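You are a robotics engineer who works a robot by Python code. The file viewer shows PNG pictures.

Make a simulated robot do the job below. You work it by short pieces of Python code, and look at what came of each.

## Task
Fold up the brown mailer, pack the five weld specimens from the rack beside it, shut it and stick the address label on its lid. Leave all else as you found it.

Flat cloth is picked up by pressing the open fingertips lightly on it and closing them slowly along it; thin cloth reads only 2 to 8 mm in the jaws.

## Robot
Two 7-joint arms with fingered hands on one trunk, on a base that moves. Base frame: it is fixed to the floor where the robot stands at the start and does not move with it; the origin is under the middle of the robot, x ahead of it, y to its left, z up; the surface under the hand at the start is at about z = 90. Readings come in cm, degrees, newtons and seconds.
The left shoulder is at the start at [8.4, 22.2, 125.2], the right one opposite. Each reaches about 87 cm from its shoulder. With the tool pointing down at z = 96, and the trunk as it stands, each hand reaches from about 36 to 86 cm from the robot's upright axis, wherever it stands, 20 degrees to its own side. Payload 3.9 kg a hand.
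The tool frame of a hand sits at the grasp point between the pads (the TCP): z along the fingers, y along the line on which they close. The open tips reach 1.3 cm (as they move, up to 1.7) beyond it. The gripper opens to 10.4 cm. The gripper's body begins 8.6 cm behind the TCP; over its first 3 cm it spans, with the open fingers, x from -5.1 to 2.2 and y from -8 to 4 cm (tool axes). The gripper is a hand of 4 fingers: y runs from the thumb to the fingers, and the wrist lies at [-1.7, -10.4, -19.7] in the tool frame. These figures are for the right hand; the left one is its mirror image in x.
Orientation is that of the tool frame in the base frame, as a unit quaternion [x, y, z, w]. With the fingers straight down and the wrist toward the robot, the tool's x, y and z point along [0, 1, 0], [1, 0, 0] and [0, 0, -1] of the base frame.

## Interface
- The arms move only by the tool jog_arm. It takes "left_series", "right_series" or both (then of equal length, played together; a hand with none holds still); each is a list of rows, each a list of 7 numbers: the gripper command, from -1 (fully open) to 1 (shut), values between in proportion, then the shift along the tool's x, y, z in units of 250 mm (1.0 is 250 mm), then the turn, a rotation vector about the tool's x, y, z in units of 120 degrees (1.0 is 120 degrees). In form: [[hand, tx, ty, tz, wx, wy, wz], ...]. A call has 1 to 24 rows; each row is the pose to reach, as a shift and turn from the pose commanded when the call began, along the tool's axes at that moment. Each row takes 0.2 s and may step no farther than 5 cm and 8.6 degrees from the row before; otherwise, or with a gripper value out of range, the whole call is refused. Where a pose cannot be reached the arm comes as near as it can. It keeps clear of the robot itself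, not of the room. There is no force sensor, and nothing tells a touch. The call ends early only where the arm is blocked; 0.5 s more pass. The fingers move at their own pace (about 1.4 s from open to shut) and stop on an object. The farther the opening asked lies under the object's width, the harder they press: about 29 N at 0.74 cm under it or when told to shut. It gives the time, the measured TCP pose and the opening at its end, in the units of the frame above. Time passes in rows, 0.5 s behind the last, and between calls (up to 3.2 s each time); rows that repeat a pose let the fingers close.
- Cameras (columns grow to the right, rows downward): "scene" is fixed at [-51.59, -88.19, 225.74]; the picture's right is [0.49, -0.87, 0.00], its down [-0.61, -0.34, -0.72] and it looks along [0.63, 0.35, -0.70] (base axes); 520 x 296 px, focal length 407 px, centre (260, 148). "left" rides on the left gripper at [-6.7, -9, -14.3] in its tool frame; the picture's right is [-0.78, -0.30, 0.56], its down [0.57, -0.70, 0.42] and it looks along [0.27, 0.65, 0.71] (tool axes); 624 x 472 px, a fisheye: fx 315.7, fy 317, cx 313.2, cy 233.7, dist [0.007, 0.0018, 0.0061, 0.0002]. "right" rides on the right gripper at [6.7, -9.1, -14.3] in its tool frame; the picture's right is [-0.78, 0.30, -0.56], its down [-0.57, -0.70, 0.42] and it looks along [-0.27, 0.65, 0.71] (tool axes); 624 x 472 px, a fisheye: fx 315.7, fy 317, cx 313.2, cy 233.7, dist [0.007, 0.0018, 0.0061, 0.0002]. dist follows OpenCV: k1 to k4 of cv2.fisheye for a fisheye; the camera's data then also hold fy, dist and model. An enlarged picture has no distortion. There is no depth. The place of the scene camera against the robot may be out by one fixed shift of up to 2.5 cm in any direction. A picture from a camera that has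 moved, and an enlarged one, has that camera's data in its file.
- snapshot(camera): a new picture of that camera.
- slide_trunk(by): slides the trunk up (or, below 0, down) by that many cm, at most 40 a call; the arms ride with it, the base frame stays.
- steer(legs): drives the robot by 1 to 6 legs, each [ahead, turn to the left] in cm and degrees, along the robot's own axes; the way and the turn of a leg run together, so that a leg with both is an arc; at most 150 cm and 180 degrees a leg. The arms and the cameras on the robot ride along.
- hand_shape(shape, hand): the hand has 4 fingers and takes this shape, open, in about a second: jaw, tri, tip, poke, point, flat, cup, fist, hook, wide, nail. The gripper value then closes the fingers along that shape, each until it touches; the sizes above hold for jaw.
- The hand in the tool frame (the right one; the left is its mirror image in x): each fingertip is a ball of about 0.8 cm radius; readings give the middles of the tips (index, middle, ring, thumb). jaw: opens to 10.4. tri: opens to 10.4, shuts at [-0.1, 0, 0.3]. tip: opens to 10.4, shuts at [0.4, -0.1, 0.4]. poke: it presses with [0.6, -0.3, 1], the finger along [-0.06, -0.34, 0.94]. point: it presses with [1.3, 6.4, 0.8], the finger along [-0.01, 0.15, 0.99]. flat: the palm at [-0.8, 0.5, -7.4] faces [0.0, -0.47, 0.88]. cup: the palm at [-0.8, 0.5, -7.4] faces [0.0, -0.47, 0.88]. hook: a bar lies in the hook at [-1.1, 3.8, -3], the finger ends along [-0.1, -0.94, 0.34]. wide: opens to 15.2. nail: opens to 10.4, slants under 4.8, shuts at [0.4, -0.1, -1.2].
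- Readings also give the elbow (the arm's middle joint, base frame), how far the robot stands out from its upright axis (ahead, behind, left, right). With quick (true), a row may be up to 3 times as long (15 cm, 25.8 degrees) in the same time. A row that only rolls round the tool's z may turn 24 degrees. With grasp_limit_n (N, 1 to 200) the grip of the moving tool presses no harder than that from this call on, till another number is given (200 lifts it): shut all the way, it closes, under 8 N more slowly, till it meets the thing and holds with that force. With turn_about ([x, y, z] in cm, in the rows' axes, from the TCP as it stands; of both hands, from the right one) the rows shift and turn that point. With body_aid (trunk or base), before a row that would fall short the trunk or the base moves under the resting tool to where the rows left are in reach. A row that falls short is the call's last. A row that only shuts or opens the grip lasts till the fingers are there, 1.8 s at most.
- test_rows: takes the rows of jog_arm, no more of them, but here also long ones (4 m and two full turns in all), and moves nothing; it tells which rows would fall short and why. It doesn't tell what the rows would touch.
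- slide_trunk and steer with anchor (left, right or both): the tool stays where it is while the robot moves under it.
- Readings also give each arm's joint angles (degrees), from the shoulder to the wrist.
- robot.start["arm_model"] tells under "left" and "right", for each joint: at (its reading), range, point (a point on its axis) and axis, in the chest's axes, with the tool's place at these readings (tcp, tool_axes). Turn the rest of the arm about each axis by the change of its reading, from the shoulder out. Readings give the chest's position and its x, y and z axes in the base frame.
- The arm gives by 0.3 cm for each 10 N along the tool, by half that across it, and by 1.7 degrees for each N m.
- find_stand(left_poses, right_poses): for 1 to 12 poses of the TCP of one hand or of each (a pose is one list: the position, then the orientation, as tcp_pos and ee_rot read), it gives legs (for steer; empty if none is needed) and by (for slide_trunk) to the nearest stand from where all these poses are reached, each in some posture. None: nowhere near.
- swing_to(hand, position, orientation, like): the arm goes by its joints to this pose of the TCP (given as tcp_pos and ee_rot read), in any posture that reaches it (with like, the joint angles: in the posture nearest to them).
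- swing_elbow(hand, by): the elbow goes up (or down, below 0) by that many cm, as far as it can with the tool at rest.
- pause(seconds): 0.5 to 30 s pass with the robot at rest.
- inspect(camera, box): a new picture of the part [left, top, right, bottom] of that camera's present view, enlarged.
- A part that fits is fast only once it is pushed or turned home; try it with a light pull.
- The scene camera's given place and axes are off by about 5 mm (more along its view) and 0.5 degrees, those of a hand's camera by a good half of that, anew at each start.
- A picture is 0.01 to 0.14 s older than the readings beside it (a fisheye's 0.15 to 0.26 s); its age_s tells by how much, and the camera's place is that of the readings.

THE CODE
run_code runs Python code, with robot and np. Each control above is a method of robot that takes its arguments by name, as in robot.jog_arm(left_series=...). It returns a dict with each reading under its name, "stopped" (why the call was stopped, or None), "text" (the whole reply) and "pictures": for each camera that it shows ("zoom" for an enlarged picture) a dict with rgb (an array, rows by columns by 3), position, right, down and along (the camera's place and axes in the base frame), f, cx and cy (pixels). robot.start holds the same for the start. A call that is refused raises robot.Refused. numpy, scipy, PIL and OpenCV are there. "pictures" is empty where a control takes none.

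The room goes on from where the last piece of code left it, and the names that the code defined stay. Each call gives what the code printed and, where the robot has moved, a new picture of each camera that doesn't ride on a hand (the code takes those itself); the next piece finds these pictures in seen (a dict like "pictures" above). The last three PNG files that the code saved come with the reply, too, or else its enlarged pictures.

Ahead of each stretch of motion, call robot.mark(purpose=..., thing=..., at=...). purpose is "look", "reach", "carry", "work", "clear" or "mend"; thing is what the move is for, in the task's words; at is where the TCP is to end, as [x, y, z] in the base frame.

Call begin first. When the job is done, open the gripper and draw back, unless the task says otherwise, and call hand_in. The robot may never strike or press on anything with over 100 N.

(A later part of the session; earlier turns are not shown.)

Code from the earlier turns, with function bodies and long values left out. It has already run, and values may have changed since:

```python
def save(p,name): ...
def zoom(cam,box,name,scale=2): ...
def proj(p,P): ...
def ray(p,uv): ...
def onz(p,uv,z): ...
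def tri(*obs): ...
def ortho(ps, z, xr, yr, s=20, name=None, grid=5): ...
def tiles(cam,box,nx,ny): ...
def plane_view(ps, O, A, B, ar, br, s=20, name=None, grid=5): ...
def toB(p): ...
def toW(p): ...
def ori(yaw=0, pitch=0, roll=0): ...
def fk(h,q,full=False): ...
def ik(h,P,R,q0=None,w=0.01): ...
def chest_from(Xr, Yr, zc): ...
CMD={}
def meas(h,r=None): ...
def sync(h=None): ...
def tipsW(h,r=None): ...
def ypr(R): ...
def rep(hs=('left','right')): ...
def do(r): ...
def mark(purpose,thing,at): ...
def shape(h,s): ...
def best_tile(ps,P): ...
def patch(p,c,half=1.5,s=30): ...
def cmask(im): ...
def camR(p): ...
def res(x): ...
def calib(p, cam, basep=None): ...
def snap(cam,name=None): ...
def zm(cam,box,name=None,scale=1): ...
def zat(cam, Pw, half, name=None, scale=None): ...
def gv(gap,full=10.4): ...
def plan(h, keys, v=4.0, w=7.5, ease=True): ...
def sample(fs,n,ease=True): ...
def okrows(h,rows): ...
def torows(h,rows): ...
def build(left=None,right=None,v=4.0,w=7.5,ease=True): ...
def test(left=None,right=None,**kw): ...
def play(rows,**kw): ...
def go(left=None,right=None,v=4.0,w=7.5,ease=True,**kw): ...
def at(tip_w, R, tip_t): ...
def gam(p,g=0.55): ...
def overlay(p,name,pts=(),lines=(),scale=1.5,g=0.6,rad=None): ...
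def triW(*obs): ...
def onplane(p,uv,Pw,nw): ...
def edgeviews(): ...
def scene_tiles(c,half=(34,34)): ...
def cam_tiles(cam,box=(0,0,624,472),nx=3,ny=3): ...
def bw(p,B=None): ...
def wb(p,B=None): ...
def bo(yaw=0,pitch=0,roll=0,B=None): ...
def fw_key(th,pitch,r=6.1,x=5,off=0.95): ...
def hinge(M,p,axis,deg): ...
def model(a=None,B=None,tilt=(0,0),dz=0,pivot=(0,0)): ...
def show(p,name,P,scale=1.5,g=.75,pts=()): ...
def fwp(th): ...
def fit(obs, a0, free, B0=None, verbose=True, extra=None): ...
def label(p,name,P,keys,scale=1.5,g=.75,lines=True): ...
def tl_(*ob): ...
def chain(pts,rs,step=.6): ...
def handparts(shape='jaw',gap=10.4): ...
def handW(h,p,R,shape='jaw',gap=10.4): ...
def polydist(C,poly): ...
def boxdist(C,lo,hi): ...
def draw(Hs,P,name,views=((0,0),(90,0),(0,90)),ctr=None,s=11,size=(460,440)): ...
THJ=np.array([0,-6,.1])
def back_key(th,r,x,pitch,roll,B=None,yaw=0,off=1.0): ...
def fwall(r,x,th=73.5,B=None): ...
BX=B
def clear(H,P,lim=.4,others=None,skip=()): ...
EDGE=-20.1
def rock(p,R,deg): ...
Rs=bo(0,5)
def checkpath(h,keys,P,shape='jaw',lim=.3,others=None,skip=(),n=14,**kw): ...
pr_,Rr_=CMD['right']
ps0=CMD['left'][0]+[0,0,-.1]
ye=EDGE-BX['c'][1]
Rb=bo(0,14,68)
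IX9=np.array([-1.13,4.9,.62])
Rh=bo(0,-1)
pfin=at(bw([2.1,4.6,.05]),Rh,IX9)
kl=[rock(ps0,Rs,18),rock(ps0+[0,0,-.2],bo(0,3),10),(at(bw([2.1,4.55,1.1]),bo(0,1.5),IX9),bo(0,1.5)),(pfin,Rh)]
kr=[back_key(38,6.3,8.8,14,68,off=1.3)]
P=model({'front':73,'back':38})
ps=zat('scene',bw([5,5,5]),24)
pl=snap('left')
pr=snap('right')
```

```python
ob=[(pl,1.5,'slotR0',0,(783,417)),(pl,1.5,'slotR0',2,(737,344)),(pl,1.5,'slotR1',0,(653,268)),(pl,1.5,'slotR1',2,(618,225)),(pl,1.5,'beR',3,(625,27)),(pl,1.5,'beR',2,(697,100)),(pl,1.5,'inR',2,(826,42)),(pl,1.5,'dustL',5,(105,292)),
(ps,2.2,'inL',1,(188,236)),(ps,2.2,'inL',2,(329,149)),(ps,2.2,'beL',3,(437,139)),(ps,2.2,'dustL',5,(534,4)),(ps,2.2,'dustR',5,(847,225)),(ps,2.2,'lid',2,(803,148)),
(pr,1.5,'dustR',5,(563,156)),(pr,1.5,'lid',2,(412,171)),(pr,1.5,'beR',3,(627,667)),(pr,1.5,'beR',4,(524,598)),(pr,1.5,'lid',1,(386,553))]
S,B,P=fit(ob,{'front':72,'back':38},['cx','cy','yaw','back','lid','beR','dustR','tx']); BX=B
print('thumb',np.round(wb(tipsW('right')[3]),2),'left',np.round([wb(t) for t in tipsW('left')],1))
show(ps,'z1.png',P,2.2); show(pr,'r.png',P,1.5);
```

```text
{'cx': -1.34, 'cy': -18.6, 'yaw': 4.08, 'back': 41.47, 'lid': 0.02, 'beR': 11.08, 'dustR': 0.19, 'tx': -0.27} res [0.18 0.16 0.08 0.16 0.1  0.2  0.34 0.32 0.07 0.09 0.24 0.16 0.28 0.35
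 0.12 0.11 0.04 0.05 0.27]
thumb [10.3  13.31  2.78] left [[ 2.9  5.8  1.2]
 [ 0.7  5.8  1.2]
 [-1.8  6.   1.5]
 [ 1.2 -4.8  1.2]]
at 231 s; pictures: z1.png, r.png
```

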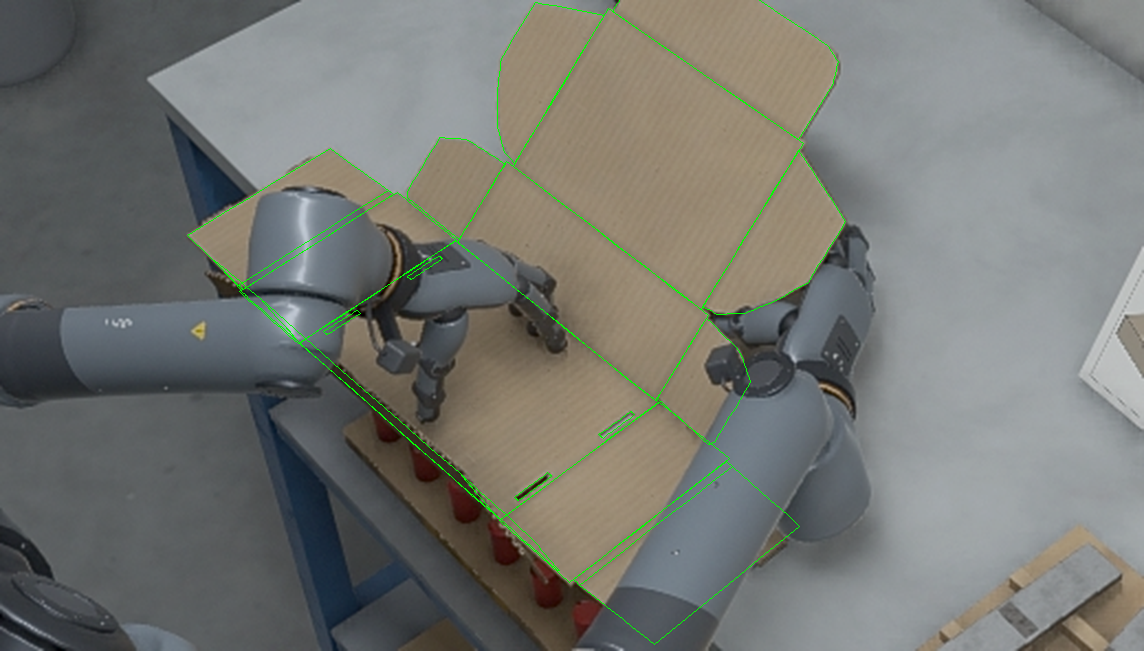

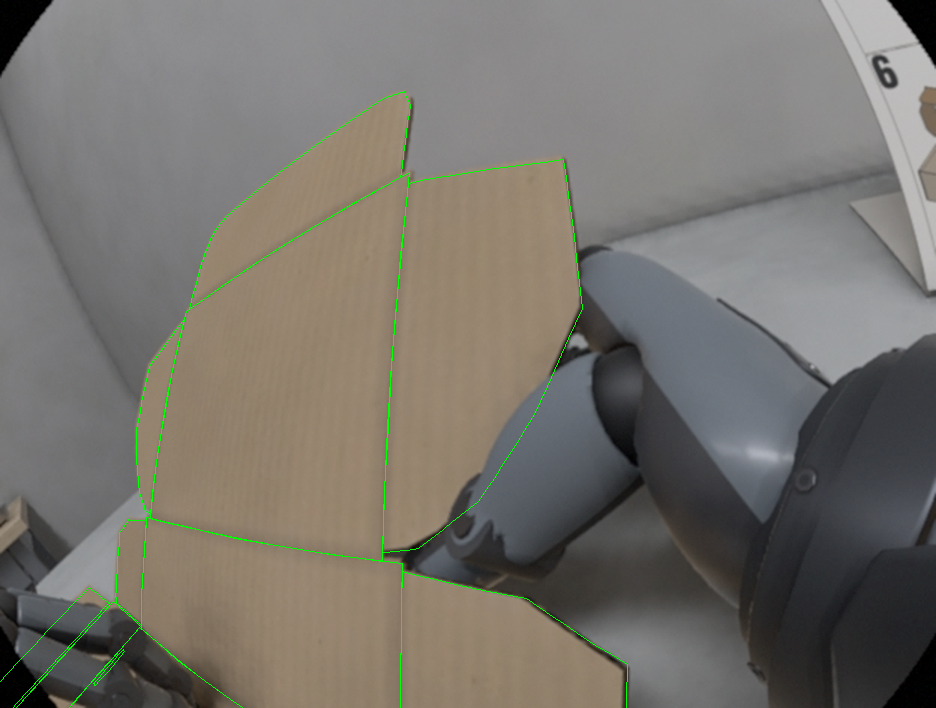

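```python
kr=[back_key(th,r,x,14,68,off=o) for th,r,x,o in [(50,5.7,10.1,1.3),(62,5.4,9.9,1.25),(74,5.3,9.4,1.15),(86,5.3,9.0,1.05)]]
for k,th in zip(kr,(53,65,76,86)): print(th,clear(handW('right',*k),model({'back':th,'beR':8})),'|',clear(handW('left',*meas('left'),gap=9),model({'back':th}),skip=('base',)))
mark('work','brown mailer: fold up the back wall',kr[-1][0])
go(None,kr,v=1); rep()
P=model({'front':73,'back':84,'beR':8}); ps=zat('scene',bw([3,3,10]),26); pl=snap('left'); pr=snap('right'); show(ps,'z1.png',P,2.2); show(pl,'l.png',P,1.5); show(pr,'r.png',P,1.5);
```

```text
53 thumb-back 0.0; thumb-beR -0.2; thumb-dustR 0.3; thenar-beR 0.0; thenar-dustR 0.0 | middle-table 0.4
65 thumb-back 0.1; thumb-beR 0.1; thenar-beR 0.3; thenar-dustR 0.2 | middle-table 0.4
76 thumb-back 0.0; thumb-beR 0.0; thenar-dustR 0.3 | middle-table 0.4
86 thumb-back -0.1; thumb-beR -0.1; thumb-dustR 0.3; thenar-dustR 0.4 | middle-back 0.1; middle-table 0.4
left tcp [  0.05 -18.1    1.43] ypr [ 1.   0.4 -0. ] dev [ 0.   -0.04  0.67] 1.4 gap 8.96 jaw
   tips(tool) [[-1.15, 5.32, 0.42], [1.09, 5.34, 0.35], [3.46, 5.3, 0.11], [0.01, -5.33, 0.28]] 
   tips(W) [[1.1, -12.76, 1.05], [-1.14, -12.78, 1.12], [-3.5, -12.87, 1.36], [0.14, -23.43, 1.11]] 
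   q [16.0, 21.8, -43.8, 116.7, -2.8, -88.5, 53.2] elbow [-24. -51.   9.]
right tcp [ 6.72 -3.45  6.84] ypr [ 4.2 14.1 68.1] dev [ 0.04 -0.14  0.04] 0.2 gap 9.16 jaw
   tips(tool) [[1.2, 5.82, 0.27], [-1.04, 5.96, 0.45], [-3.52, 5.98, -0.02], [0.11, -5.6, 0.17]] 
   tips(W) [[5.63, 1.88, 9.24], [6.25, 2.59, 7.2], [7.57, 3.22, 5.14], [6.93, -8.89, 5.51]] 
   q [33.4, 37.6, -39.2, 86.4, 109.7, -18.3, 4.5] elbow [ 43. -44.  17.]
at 234 s; pictures: scene, z1.png, l.png, r.png
```

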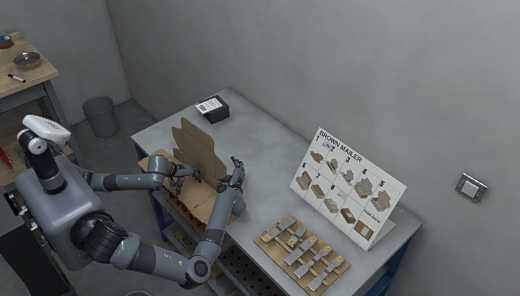

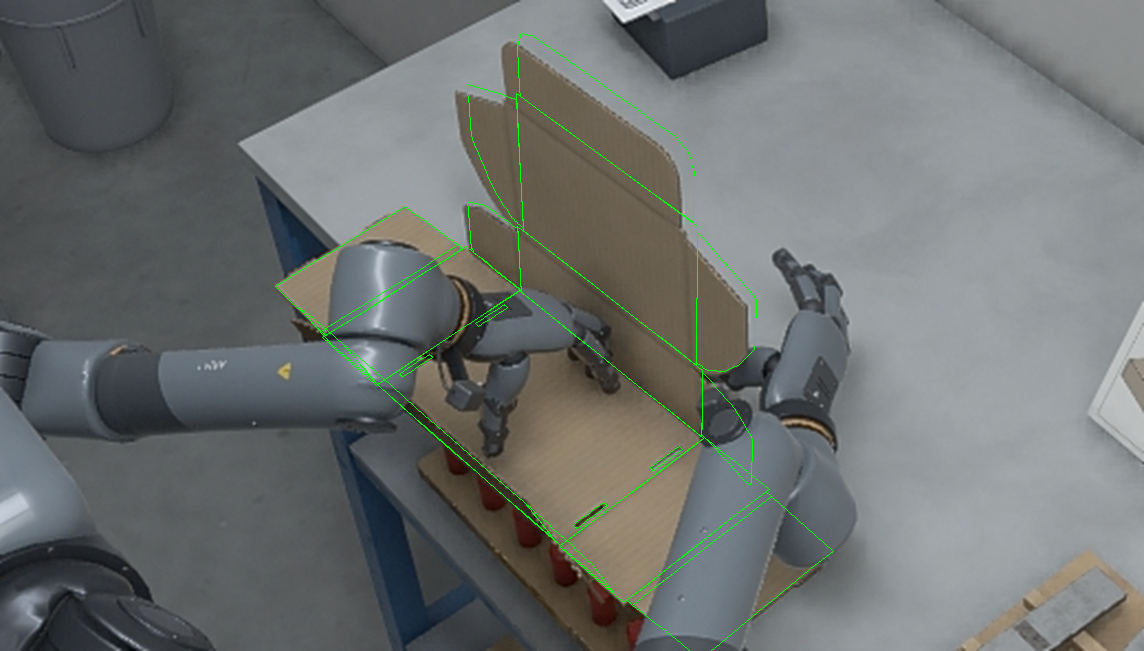

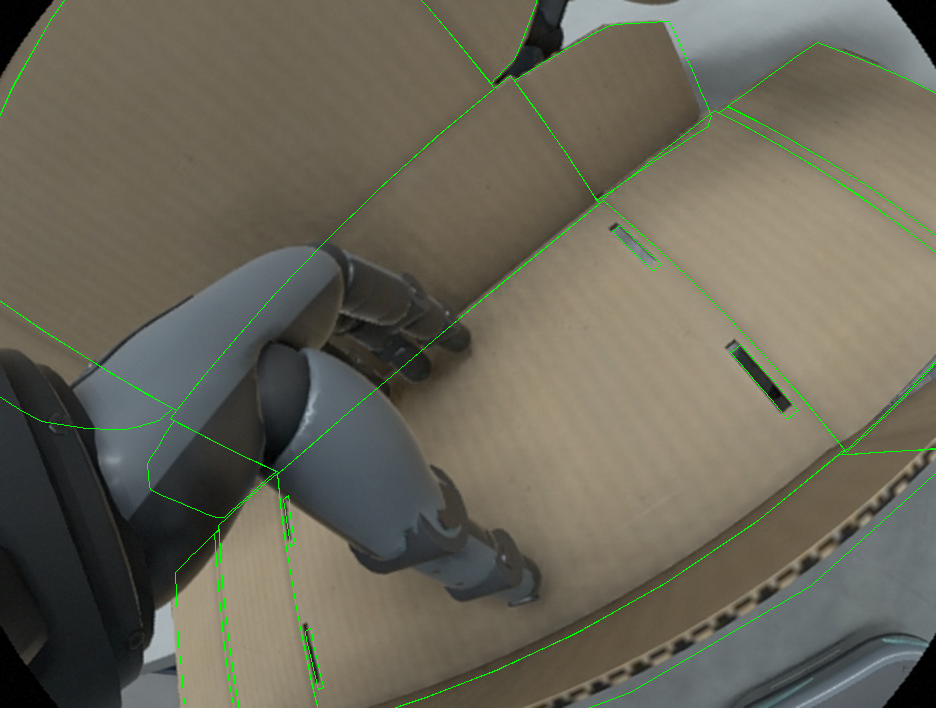

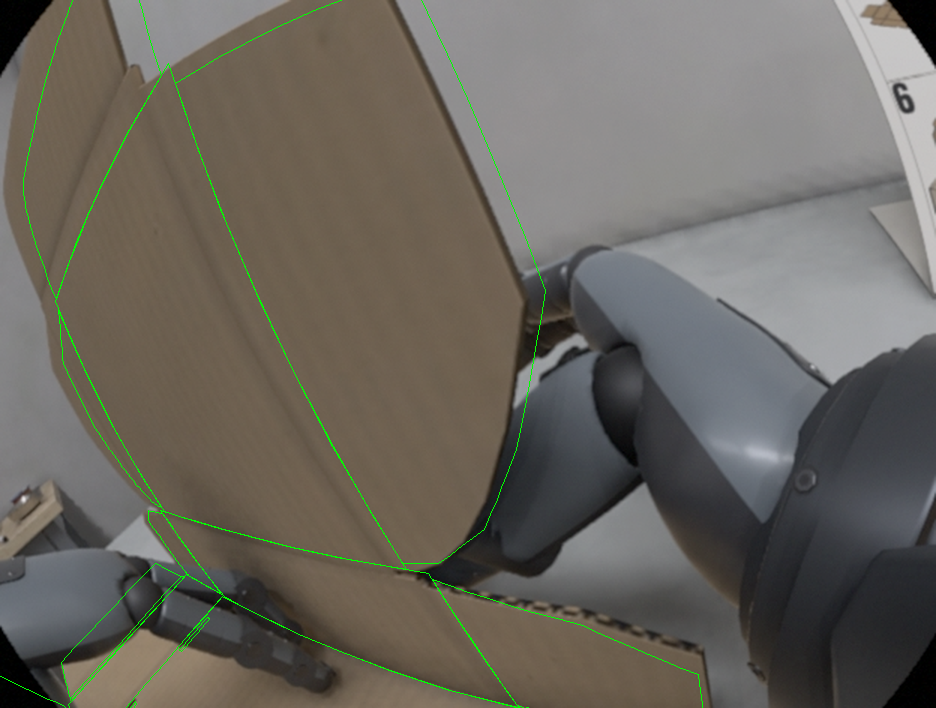

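```python
kr=[back_key(th,r,x,14,68,off=o) for th,r,x,o in [(70,5.3,9.5,1.2),(55,5.3,9.9,1.3),(42,5.4,10.2,1.35)]]
mark('work','brown mailer: let the back wall spring back',kr[-1][0])
go(None,kr,v=2)
Rp=bo(0,15)
kl=[(CMD['left'][0]+[0,-.3,3],bo(0,2)),(bw([2,-2.5,10]),bo(0,8),gv(7)),(fwall(10,3.6,75),Rp,gv(3.5)),(fwall(4.0,4,75),Rp,gv(3))]
P=model({'front':75,'back':42,'feL':-10,'feR':-10}); checkpath('left',kl,P,skip=('base','table'),others=handW('right',*kr[-1])); test(kl)
mark('reach','brown mailer: front wall',kl[-1][0])
go(kl[:3],v=3.5); 
ps=zat('scene',bw([3,3,7]),26); pl=snap('left'); pr=snap('right'); show(ps,'z1.png',P,2.2); show(pl,'l.png',P,1.5); show(pr,'r.png',P,1.5);
```

```text
8 rows: every row is in reach
left fingertips at the last pose, as now bent (base frame): [[29.3, -7.9, 94.9], [29.9, -5.6, 95.0], [30.4, -3.4, 95.1], [19.6, -4.1, 92.2]]
at 242 s; pictures: scene, z1.png, l.png, r.png
```

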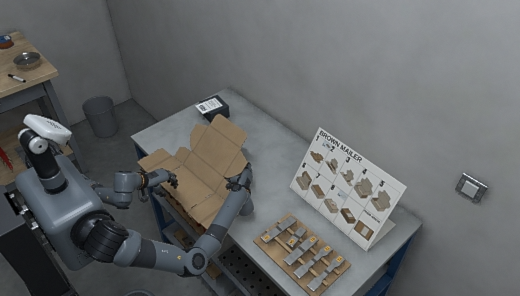

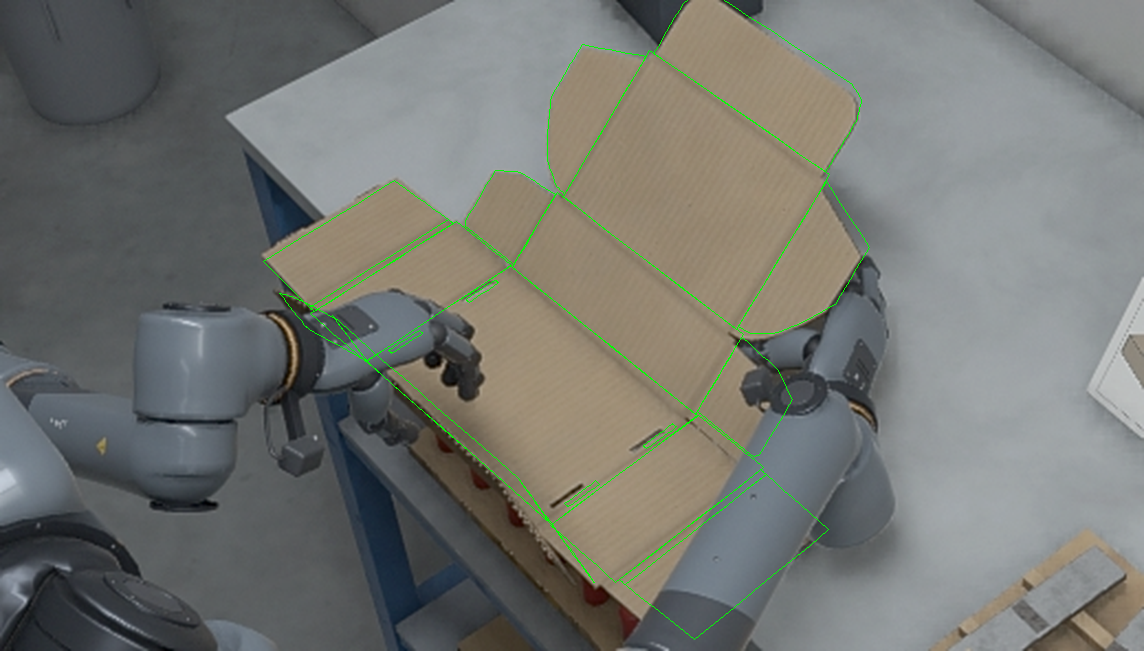

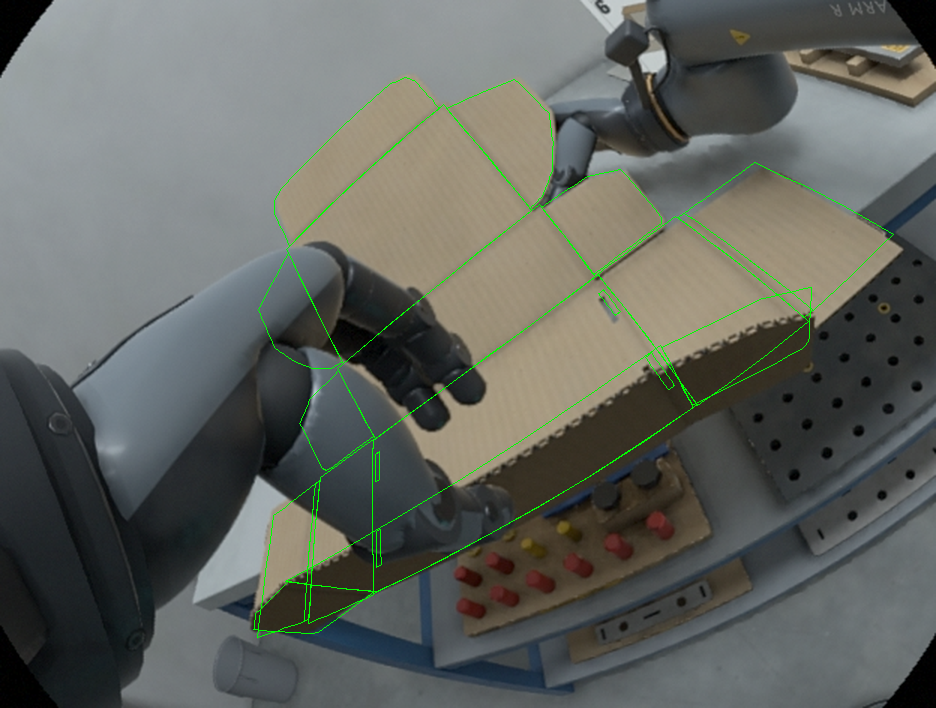

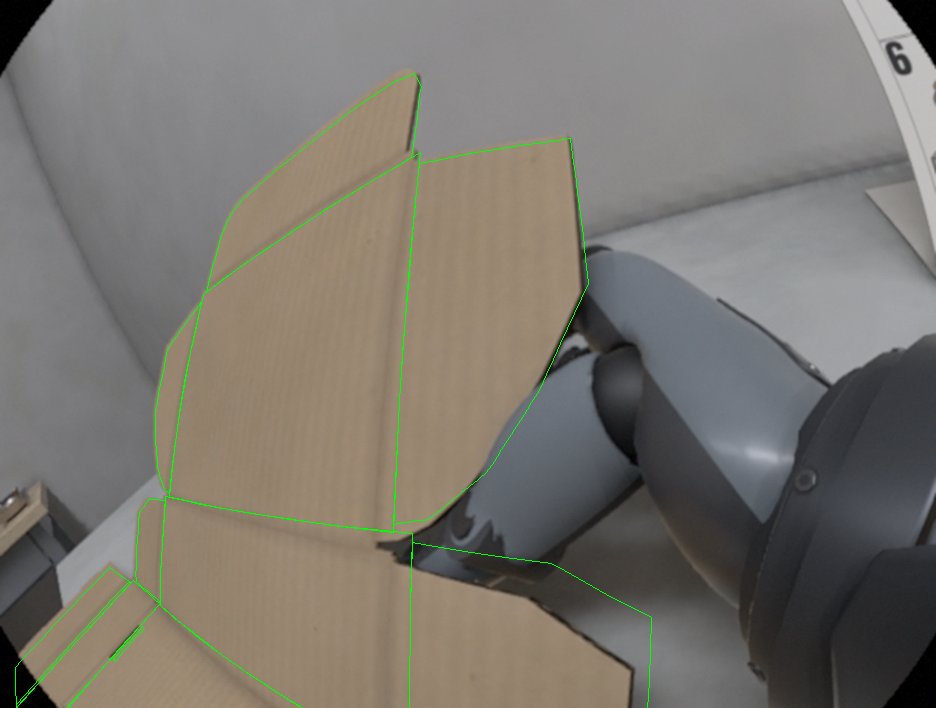

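```python
ob=[(ps,2.2,'slotR0',0,(552,504)),(ps,2.2,'slotR0',2,(584,486)),(ps,2.2,'slotR1',0,(631,448)),(ps,2.2,'slotR1',2,(662,431)),(ps,2.2,'inL',1,(262,255)),(ps,2.2,'inL',2,(396,178)),(ps,2.2,'dustR',5,(864,247)),(ps,2.2,'dustL',5,(583,44)),
(pl,1.5,'inR',2,(758,171)),(pl,1.5,'inR',1,(903,249)),(pl,1.5,'feR',3,(810,317)),(pl,1.5,'beR',3,(624,172)),(pl,1.5,'dustR',5,(519,80)),(pl,1.5,'front',2,(657,369)),
(pr,1.5,'dustR',5,(569,135)),(pr,1.5,'lid',2,(416,150)),(pr,1.5,'beR',3,(633,669)),(pr,1.5,'lid',1,(379,544))]
S,B,P=fit(ob,{'front':75,'back':42,'feR':-10},['cx','cy','yaw','back','lid','beR','front','feR']); BX=B
Rp=bo(0,90-S['front']); fa=S['front']
go([(fwall(3.8,4,fa),Rp,gv(2.5))],v=2)
go([(fwall(3.8,4,fa),Rp,1.0)],grasp_limit_n=25); rep(['left'])
B2={'c':np.array([-1.0,-15.9,0]),'yaw':0.0}
tr=wb(CMD['right'][0]); 
mark('carry','brown mailer',fwall(3.8,4,fa,B2))
go([(fwall(3.8,4,fa,B2),bo(0,90-fa,B=B2))],[(bw(tr+[0,.3,0],B2),bo(0,14,68,B=B2))],v=1,w=2); rep()
BX=B2; P=model(dict(S)); ps=zat('scene',bw([3,3,7]),26); pl=snap('left'); show(ps,'z1.png',P,2.2); show(pl,'l.png',P,1.5);
```

```text
{'cx': -1.83, 'cy': -19.06, 'yaw': 2.39, 'back': 41.76, 'lid': 0.71, 'beR': 2.83, 'front': 74.26, 'feR': -10.65} res [0.05 0.22 0.07 0.31 0.02 0.09 0.6  0.07 0.32 0.14 0.21 0.04 0.16 0.15
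 0.19 0.18 0.19 0.18]
left tcp [  2.4  -27.55   3.57] ypr [ 2.2 15.7 -0.1] dev [-0.12 -0.08 -0.19] 0.2 gap 0.03 jaw
   tips(tool) [[-0.68, 0.6, 0.4], [1.14, 0.5, 0.34], [2.91, 0.61, 0.02], [0.05, -0.72, 0.19]] 
   tips(W) [[3.06, -26.84, 3.35], [1.24, -27.02, 3.38], [-0.53, -27.07, 3.71], [2.38, -28.19, 3.19]] 
   q [6.9, 29.3, -62.9, 130.7, -30.7, -88.4, 68.6] elbow [-28. -57.   8.]
left tcp [  2.91 -24.47   3.64] ypr [-0.  15.7 -0.2] dev [-0.09  0.01 -0.12] 0.2 gap 0.03 jaw
   tips(tool) [[-0.68, 0.6, 0.4], [1.14, 0.5, 0.34], [3.05, 0.44, 0.04], [0.05, -0.72, 0.19]] 
   tips(W) [[3.6, -23.79, 3.42], [1.77, -23.9, 3.44], [-0.14, -24.03, 3.71], [2.86, -25.11, 3.26]] 
   q [10.4, 29.2, -60.0, 127.8, -25.3, -85.1, 66.9] elbow [-28. -55.   9.]
right tcp [9.22 3.33 4.34] ypr [-0.1 13.7 68.3] dev [-0.04  0.01  0.14] 0.4 gap 9.3 jaw
   tips(tool) [[1.2, 5.82, 0.27], [-1.04, 5.96, 0.45], [-3.52, 5.98, -0.02], [0.02, -6.03, 0.12]] 
   tips(W) [[8.54, 8.74, 6.71], [9.2, 9.39, 4.66], [10.55, 9.91, 2.59], [9.09, -2.52, 2.88]] 
   q [38.2, 25.8, -28.3, 64.0, 112.9, -28.1, -9.8] elbow [ 37. -41.  16.]
at 251 s; pictures: scene, z1.png, l.png
```

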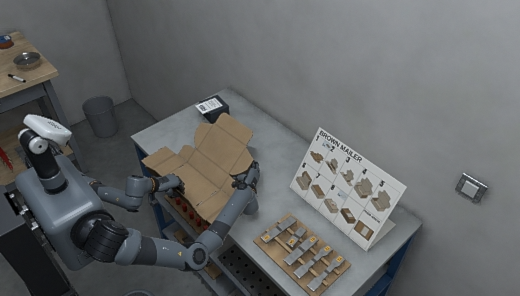

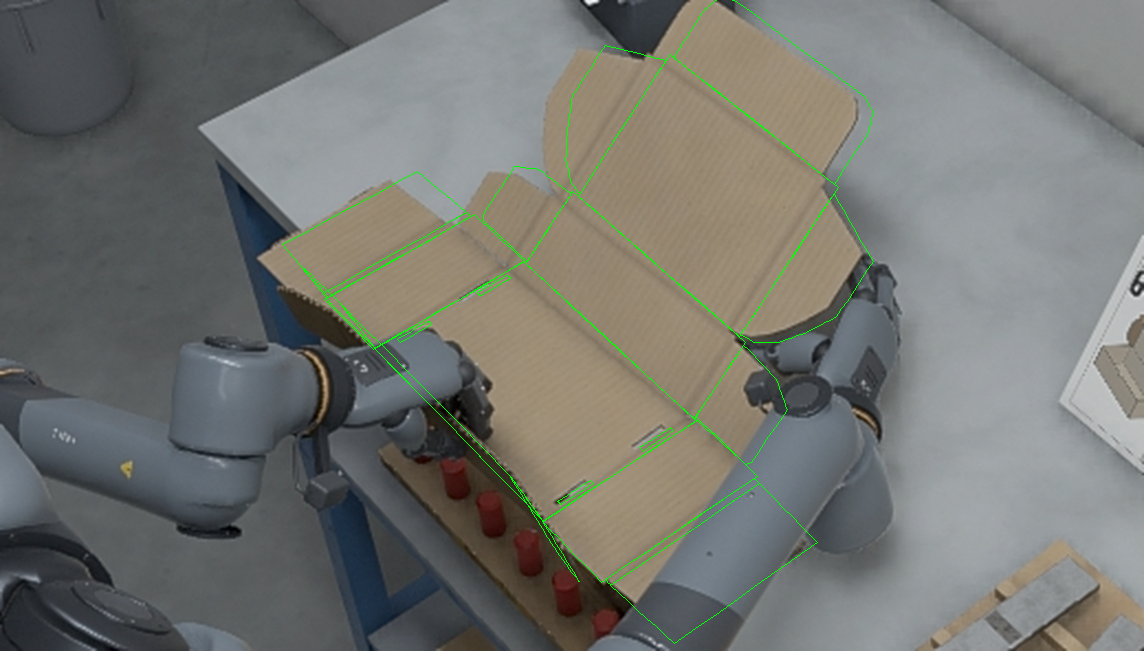

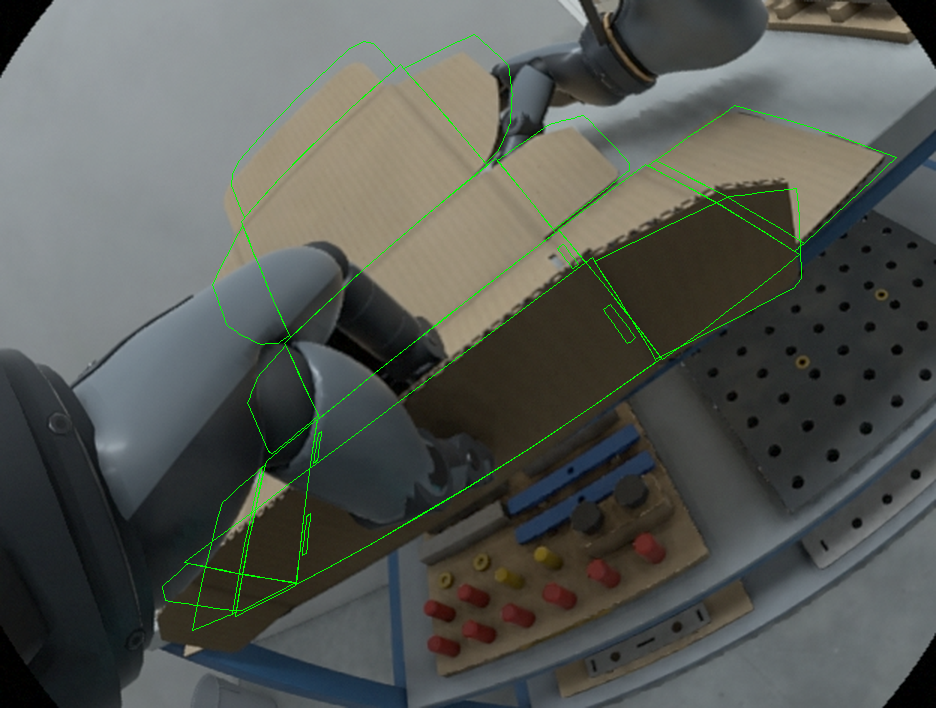

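```python
ob=[(ps,2.2,'slotR0',0,(556,499)),(ps,2.2,'slotR0',2,(588,481)),(ps,2.2,'slotR1',0,(633,443)),(ps,2.2,'slotR1',2,(665,426)),(ps,2.2,'inL',1,(257,258)),(ps,2.2,'inL',2,(391,180)),(ps,2.2,'dustR',5,(862,255)),(ps,2.2,'dustL',5,(579,50)),
(pl,1.5,'inR',2,(732,112)),(pl,1.5,'inR',1,(886,155)),(pl,1.5,'feR',3,(787,181)),(pl,1.5,'beR',3,(573,128)),(pl,1.5,'dustR',5,(461,52)),(pl,1.5,'front',2,(583,260))]
S,B,P=fit(ob,{'front':75,'back':42,'feR':-10},['cx','cy','yaw','back','beR','front','feR']); BX=B
print(np.round(wb(tipsW('right')[3]),2))
ang=[(50,5.6,10.0,1.3),(65,5.5,9.6,1.2),(80,5.4,9.2,1.1),(95,5.4,8.9,1.0),(110,5.5,8.7,.95),(122,5.6,8.7,.9)]
kr=[back_key(th,r,x,14,68,off=o) for th,r,x,o in ang]
HL=handW('left',*meas('left'),gap=0)
for th in (110,122,135): print(th,clear(HL,model({'back':th}),skip=('front','base')),'|',clear(handW('right',*back_key(th,5.6,8.7,14,68,off=.9)),model({'back':th,'front':75}),others=HL))
mark('work','brown mailer: crease the back wall',kr[-1][0])
go(None,kr,v=1.1); rep()
P=model({'front':77,'back':120}); ps=zat('scene',bw([3,0,10]),26); pl=snap('left'); pr=snap('right'); show(ps,'z1.png',P,2.2); show(pl,'l.png',P,1.5); show(pr,'r.png',P,1.5);
```

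```text
{'cx': -1.49, 'cy': -16.8, 'yaw': 3.04, 'back': 40.11, 'beR': -0.6, 'front': 77.06, 'feR': -9.91} res [0.31 0.13 0.21 0.09 0.09 0.17 0.23 0.25 0.75 0.05 0.02 0.04 0.17 0.24]
[11.33 13.7   2.88]
110  | thumb-back -0.0; thumb-beR 0.4
122  | thumb-back -0.0
135 middle-lid 0.2 | thumb-back -0.0
left tcp [  2.86 -24.67   3.45] ypr [-0.3 15.3  0.1] dev [-0.14 -0.19 -0.31] 0.5 gap 0.03 jaw
   tips(tool) [[-0.68, 0.6, 0.4], [1.07, 0.62, 0.42], [2.97, 0.68, 0.05], [0.05, -0.72, 0.19]] 
   tips(W) [[3.55, -23.99, 3.22], [1.8, -23.95, 3.21], [-0.1, -23.99, 3.59], [2.81, -25.31, 3.08]] 
   q [10.2, 29.3, -60.1, 127.8, -25.1, -85.3, 66.8] elbow [-28. -55.   9.]
right tcp [ 6.86 -5.12  6.98] ypr [ 3.5 14.1 67.8] dev [0.15 0.17 0.17] 0.5 gap 8.96 jaw
   tips(tool) [[1.2, 5.82, 0.27], [-1.04, 5.96, 0.45], [-3.52, 5.98, -0.02], [-0.05, -5.34, 0.2]] 
   tips(W) [[5.83, 0.23, 9.38], [6.46, 0.93, 7.34], [7.8, 1.55, 5.29], [7.0, -10.26, 5.56]] 
   q [32.7, 42.4, -43.7, 93.1, 105.1, -12.2, 12.1] elbow [ 45. -45.  18.]
at 255 s; pictures: scene, z1.png, l.png, r.png
```

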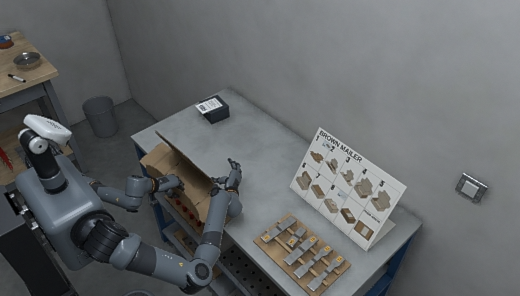

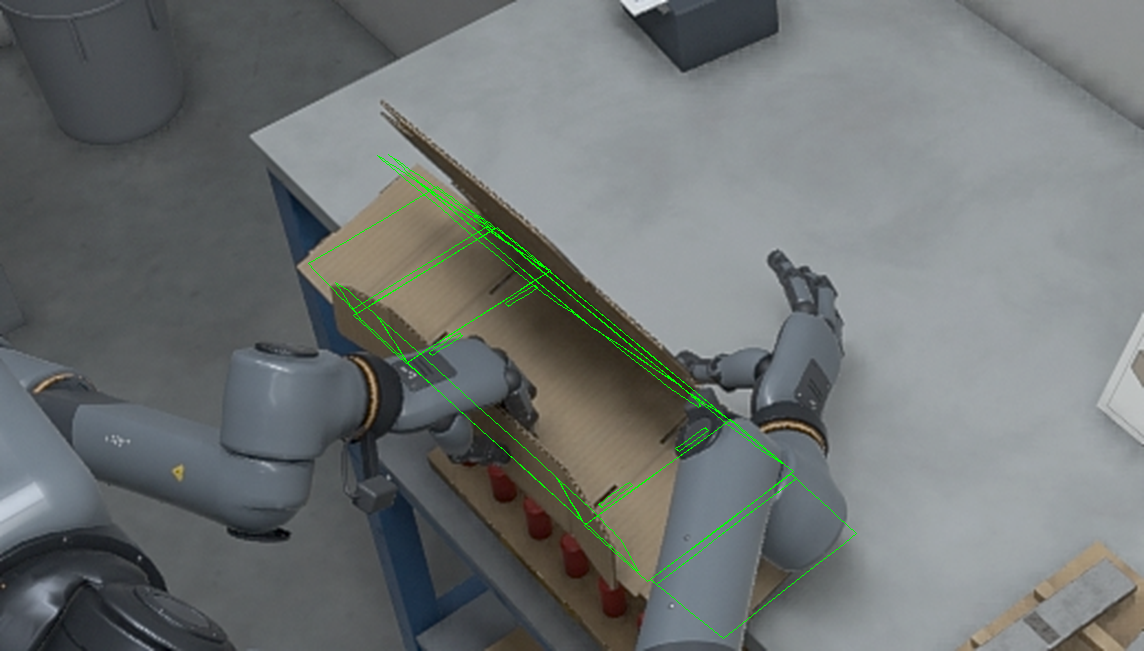

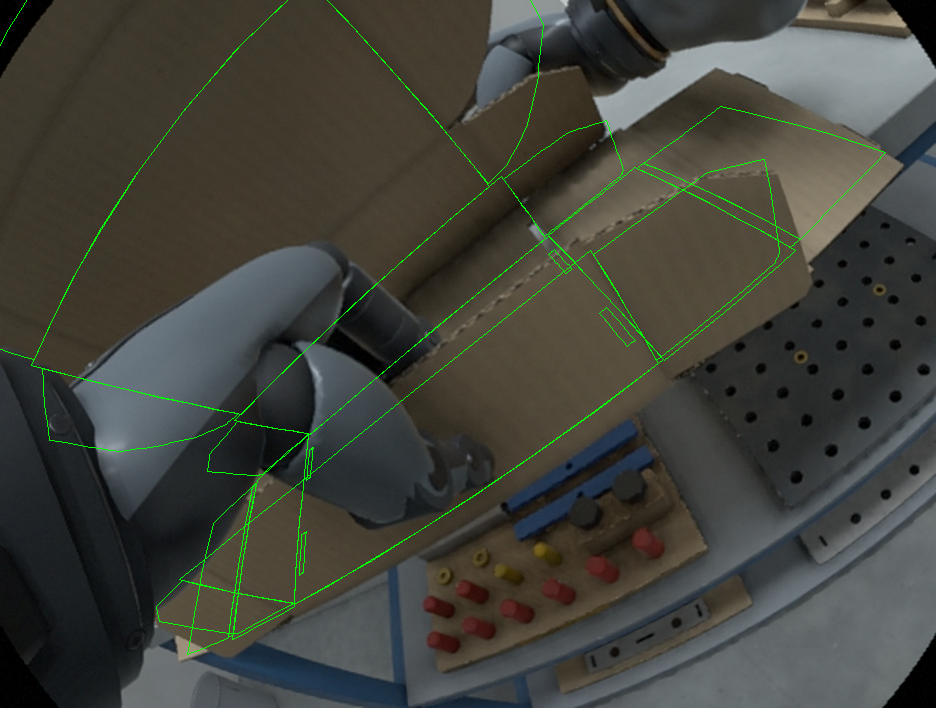

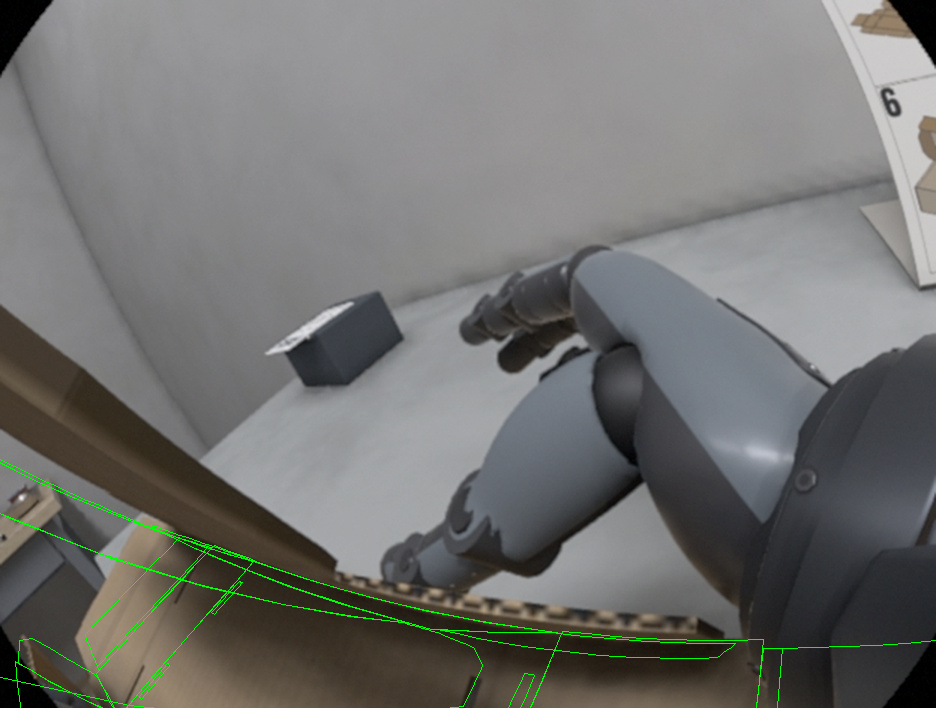

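```python
ob=[(ps,2.2,'slotR0',2,(618,486)),(ps,2.2,'slotR1',0,(661,442)),(ps,2.2,'slotL1',0,(491,293)),(ps,2.2,'inL',1,(297,266)),(ps,2.2,'inL',2,(417,165)),(ps,2.2,'feL',3,(332,285)),(ps,2.2,'dustL',5,(381,112)),
(pl,1.5,'inR',2,(716,69)),(pl,1.5,'inR',1,(903,165)),(pl,1.5,'feR',3,(777,174)),(pl,1.5,'feR',2,(811,287)),(pl,1.5,'beR',3,(580,67)),(pl,1.5,'beR',2,(607,135)),(pl,1.5,'front',2,(566,251)),(pl,1.5,'back',2,(462,121)),(pl,1.5,'slotR1',2,(535,222)),
(pr,1.5,'back',2,(337,575)),(pr,1.5,'beR',3,(723,634)),(pr,1.5,'inL',1,(75,638))]
S,B,P=fit(ob,{'front':90,'back':100,'feR':-10,'feL':-10,'tx':12,'dz':1},['cx','cy','yaw','back','beR','front','feR','tx','ty','dz'])
show(ps,'z1.png',P,2.2); show(pl,'l.png',P,1.5); draw([handW('left',*meas('left'),gap=0),handW('right',*meas('right'))],P,'d1.png',ctr=bw([5,0,10]),s=9)
print(np.round(P['base'],1),np.round(tipsW('right')[3],1))
```

```text
{'cx': -1.47, 'cy': -18.03, 'yaw': 2.67, 'back': 99.78, 'beR': 0.75, 'front': 109.33, 'feR': -10.92, 'tx': 14.93, 'ty': 0.85, 'dz': 1.73} res [0.08 0.13 0.1  0.01 0.16 0.15 0.02 0.08 0.1  0.08 0.14 0.15 0.17 0.53
 0.14 0.06 0.2  0.45 0.13]
[[-13.  -25.9   0.1]
 [ 10.7 -24.7  -0.2]
 [ 10.  -10.3   3.6]
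 [-13.6 -11.5   4. ]
 [-13.  -25.9   0.1]] [  7.  -10.3   5.6]
at 255 s; pictures: z1.png, l.png, d1.png
```

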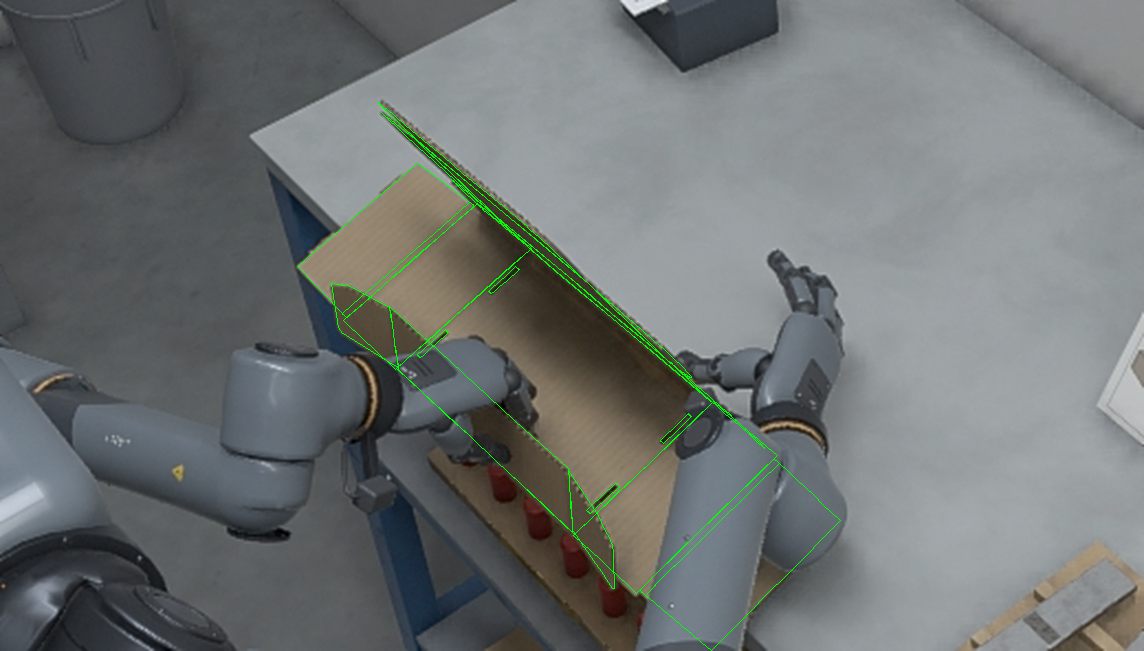

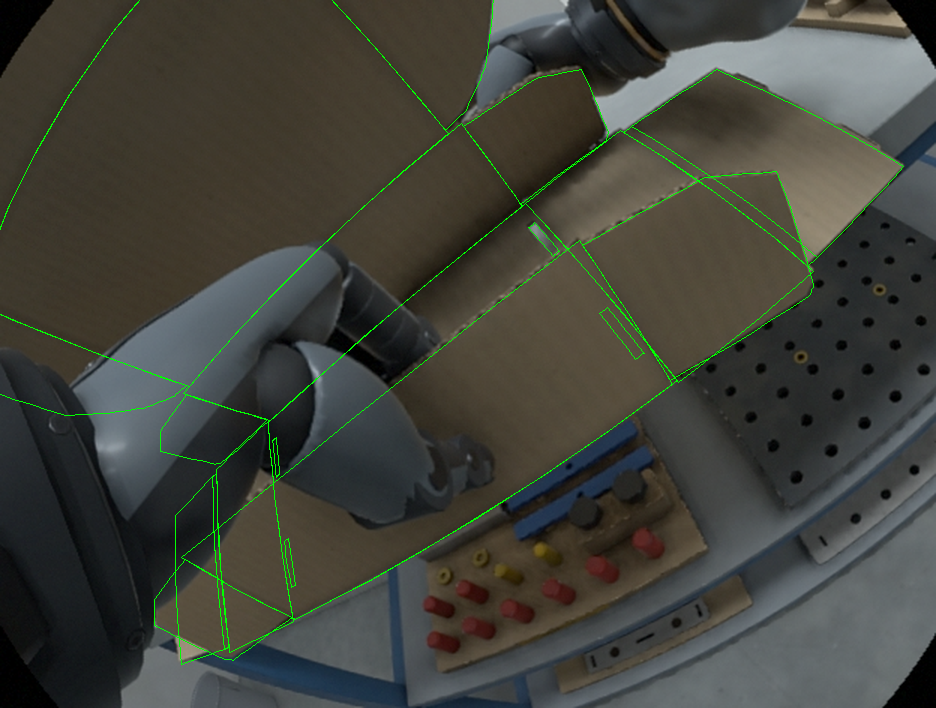

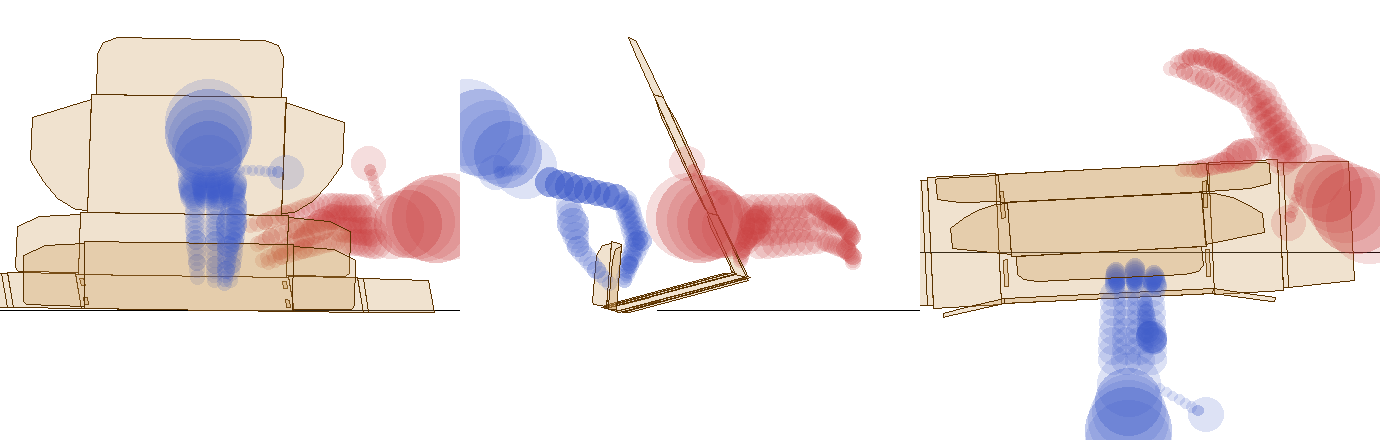

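```python
kr=[back_key(th,r,x,14,68,off=o) for th,r,x,o in [(100,5.0,8.9,1.0),(80,5.0,9.2,1.1),(62,5.2,9.6,1.25),(45,5.4,10.1,1.35)]]
mark('mend','brown mailer: let the floor down',kr[-1][0])
go(None,kr,v=1.6)
d=np.array([0,1.6,0])
go([(CMD['left'][0]+d,None)],[(CMD['right'][0]+d,None)],v=1); rep()
BX={'c':BX['c']+d,'yaw':BX['yaw']}
P=model({'front':77,'back':46,'feR':-10,'feL':-10}); ps=zat('scene',bw([3,3,7]),26); pl=snap('left'); show(ps,'z1.png',P,2.2); show(pl,'l.png',P,1.5);
```

```text
left tcp [  2.89 -22.69   3.69] ypr [-0.2 15.8 -0.2] dev [-0.11  0.19 -0.07] 0.3 gap 0.03 jaw
   tips(tool) [[-0.72, 0.66, 0.38], [1.07, 0.62, 0.42], [3.0, 0.59, 0.07], [-0.19, -0.73, 0.22]] 
   tips(W) [[3.62, -21.96, 3.51], [1.83, -21.98, 3.45], [-0.11, -22.1, 3.78], [3.08, -23.34, 3.28]] 
   q [12.0, 28.4, -58.3, 125.8, -23.3, -84.2, 66.1] elbow [-28. -55.   9.]
right tcp [7.82 3.53 4.43] ypr [ 3.3 14.1 68. ] dev [ 0.08  0.18 -0.02] 0.3 gap 9.86 jaw
   tips(tool) [[1.2, 5.82, 0.27], [-1.04, 5.96, 0.45], [-3.52, 5.98, -0.02], [-0.01, -5.99, 0.12]] 
   tips(W) [[6.81, 8.88, 6.83], [7.44, 9.57, 4.78], [8.78, 10.19, 2.73], [8.04, -2.26, 2.92]] 
   q [40.5, 22.8, -26.5, 59.7, 112.6, -32.5, -12.7] elbow [ 35. -40.  16.]
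at 258 s; pictures: scene, z1.png, l.png
```

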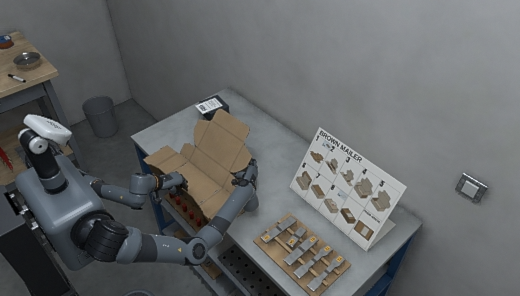

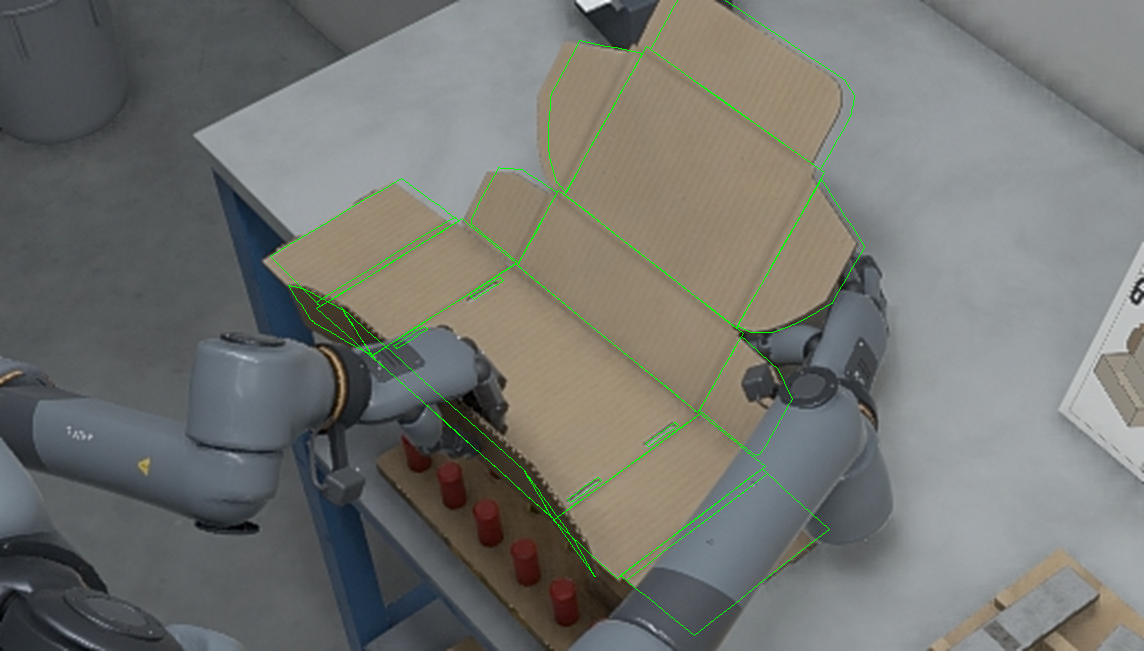

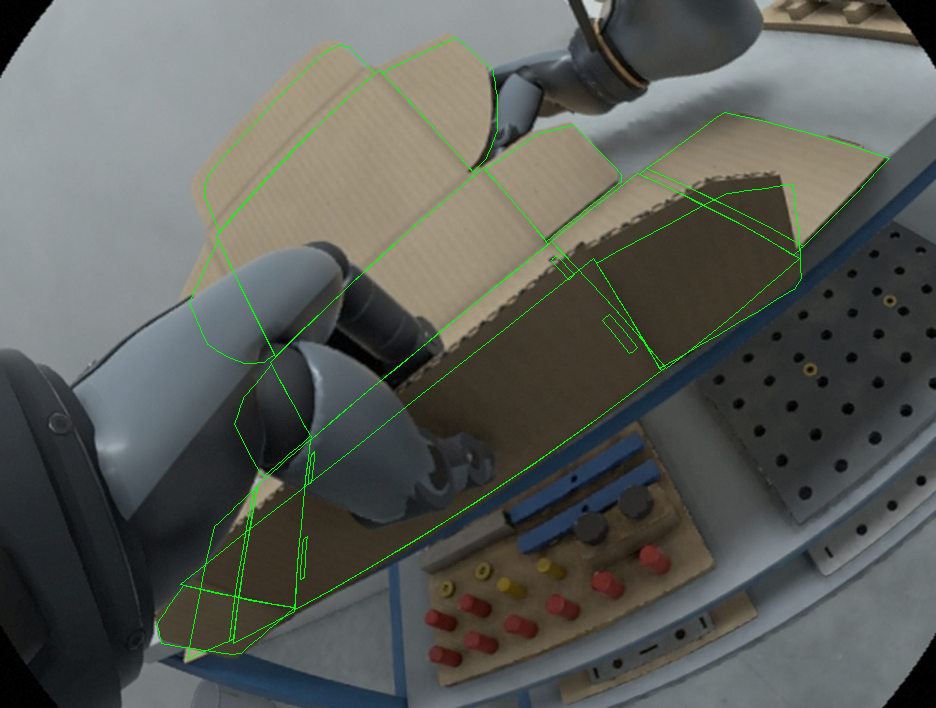

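```python
BX={'c':np.array([-1.6,-15.4,0]),'yaw':3.7}
for pi in (5,12,20):
  for y in (-2.5,-1.5):
    R=bo(0,pi); p=bw([4,y,1.45]); H=handW('left',p,R,gap=0)
    print(pi,y,[(th,clear(H,model({'back':th,'front':78}),.2,skip=('base','table'))) for th in (128,136)])
```

```text
5 -2.5 [(128, 'index-lid -0.8; middle-lid -1.1; ring-lid -1.0; palm-lid -1.1; wrist-tuck 0.2'), (136, 'index-lid -1.0; middle-back -0.0; middle-lid -1.0; ring-lid -1.1; palm-lid -1.6; wrist-lid -1.6; wrist-tuck -3.7')]
5 -1.5 [(128, 'index-lid -1.0; middle-back -0.1; middle-lid -1.0; ring-lid -1.1; palm-lid -1.4; wrist-tuck -0.6'), (136, 'index-back -0.2; index-lid -1.1; middle-back -0.9; middle-lid -1.0; ring-back -0.7; ring-lid -1.1; thenar-lid -0.0; palm-lid -1.6; wrist-lid -2.6; wrist-tuck -4.7')]
12 -2.5 [(128, 'index-lid -0.2; middle-lid -0.7; ring-lid -0.3; palm-lid -0.3'), (136, 'index-lid -1.0; middle-lid -1.1; ring-lid -1.1; palm-lid -1.4; wrist-lid 0.2; wrist-tuck -1.1')]
12 -1.5 [(128, 'index-lid -1.0; middle-lid -1.1; ring-lid -1.1; palm-lid -1.1'), (136, 'index-back 0.2; index-lid -1.0; middle-back -0.6; middle-lid -1.1; ring-back -0.2; ring-lid -1.0; palm-lid -1.5; wrist-lid -0.8; wrist-tuck -2.0')]
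20 -2.5 [(128, 'middle-lid 0.1; thumb-front 0.0; thenar-front -0.8'), (136, 'index-lid -1.1; middle-lid -1.1; ring-lid -1.1; thumb-front 0.0; thenar-front -0.8; palm-lid -1.4')]
20 -1.5 [(128, 'index-lid -0.1; middle-lid -0.7; ring-lid -0.2; palm-lid -0.1'), (136, 'index-lid -1.1; middle-back 0.1; middle-lid -1.1; ring-lid -1.1; palm-lid -1.5')]
at 258 s; pictures: none, as the robot has not moved
```

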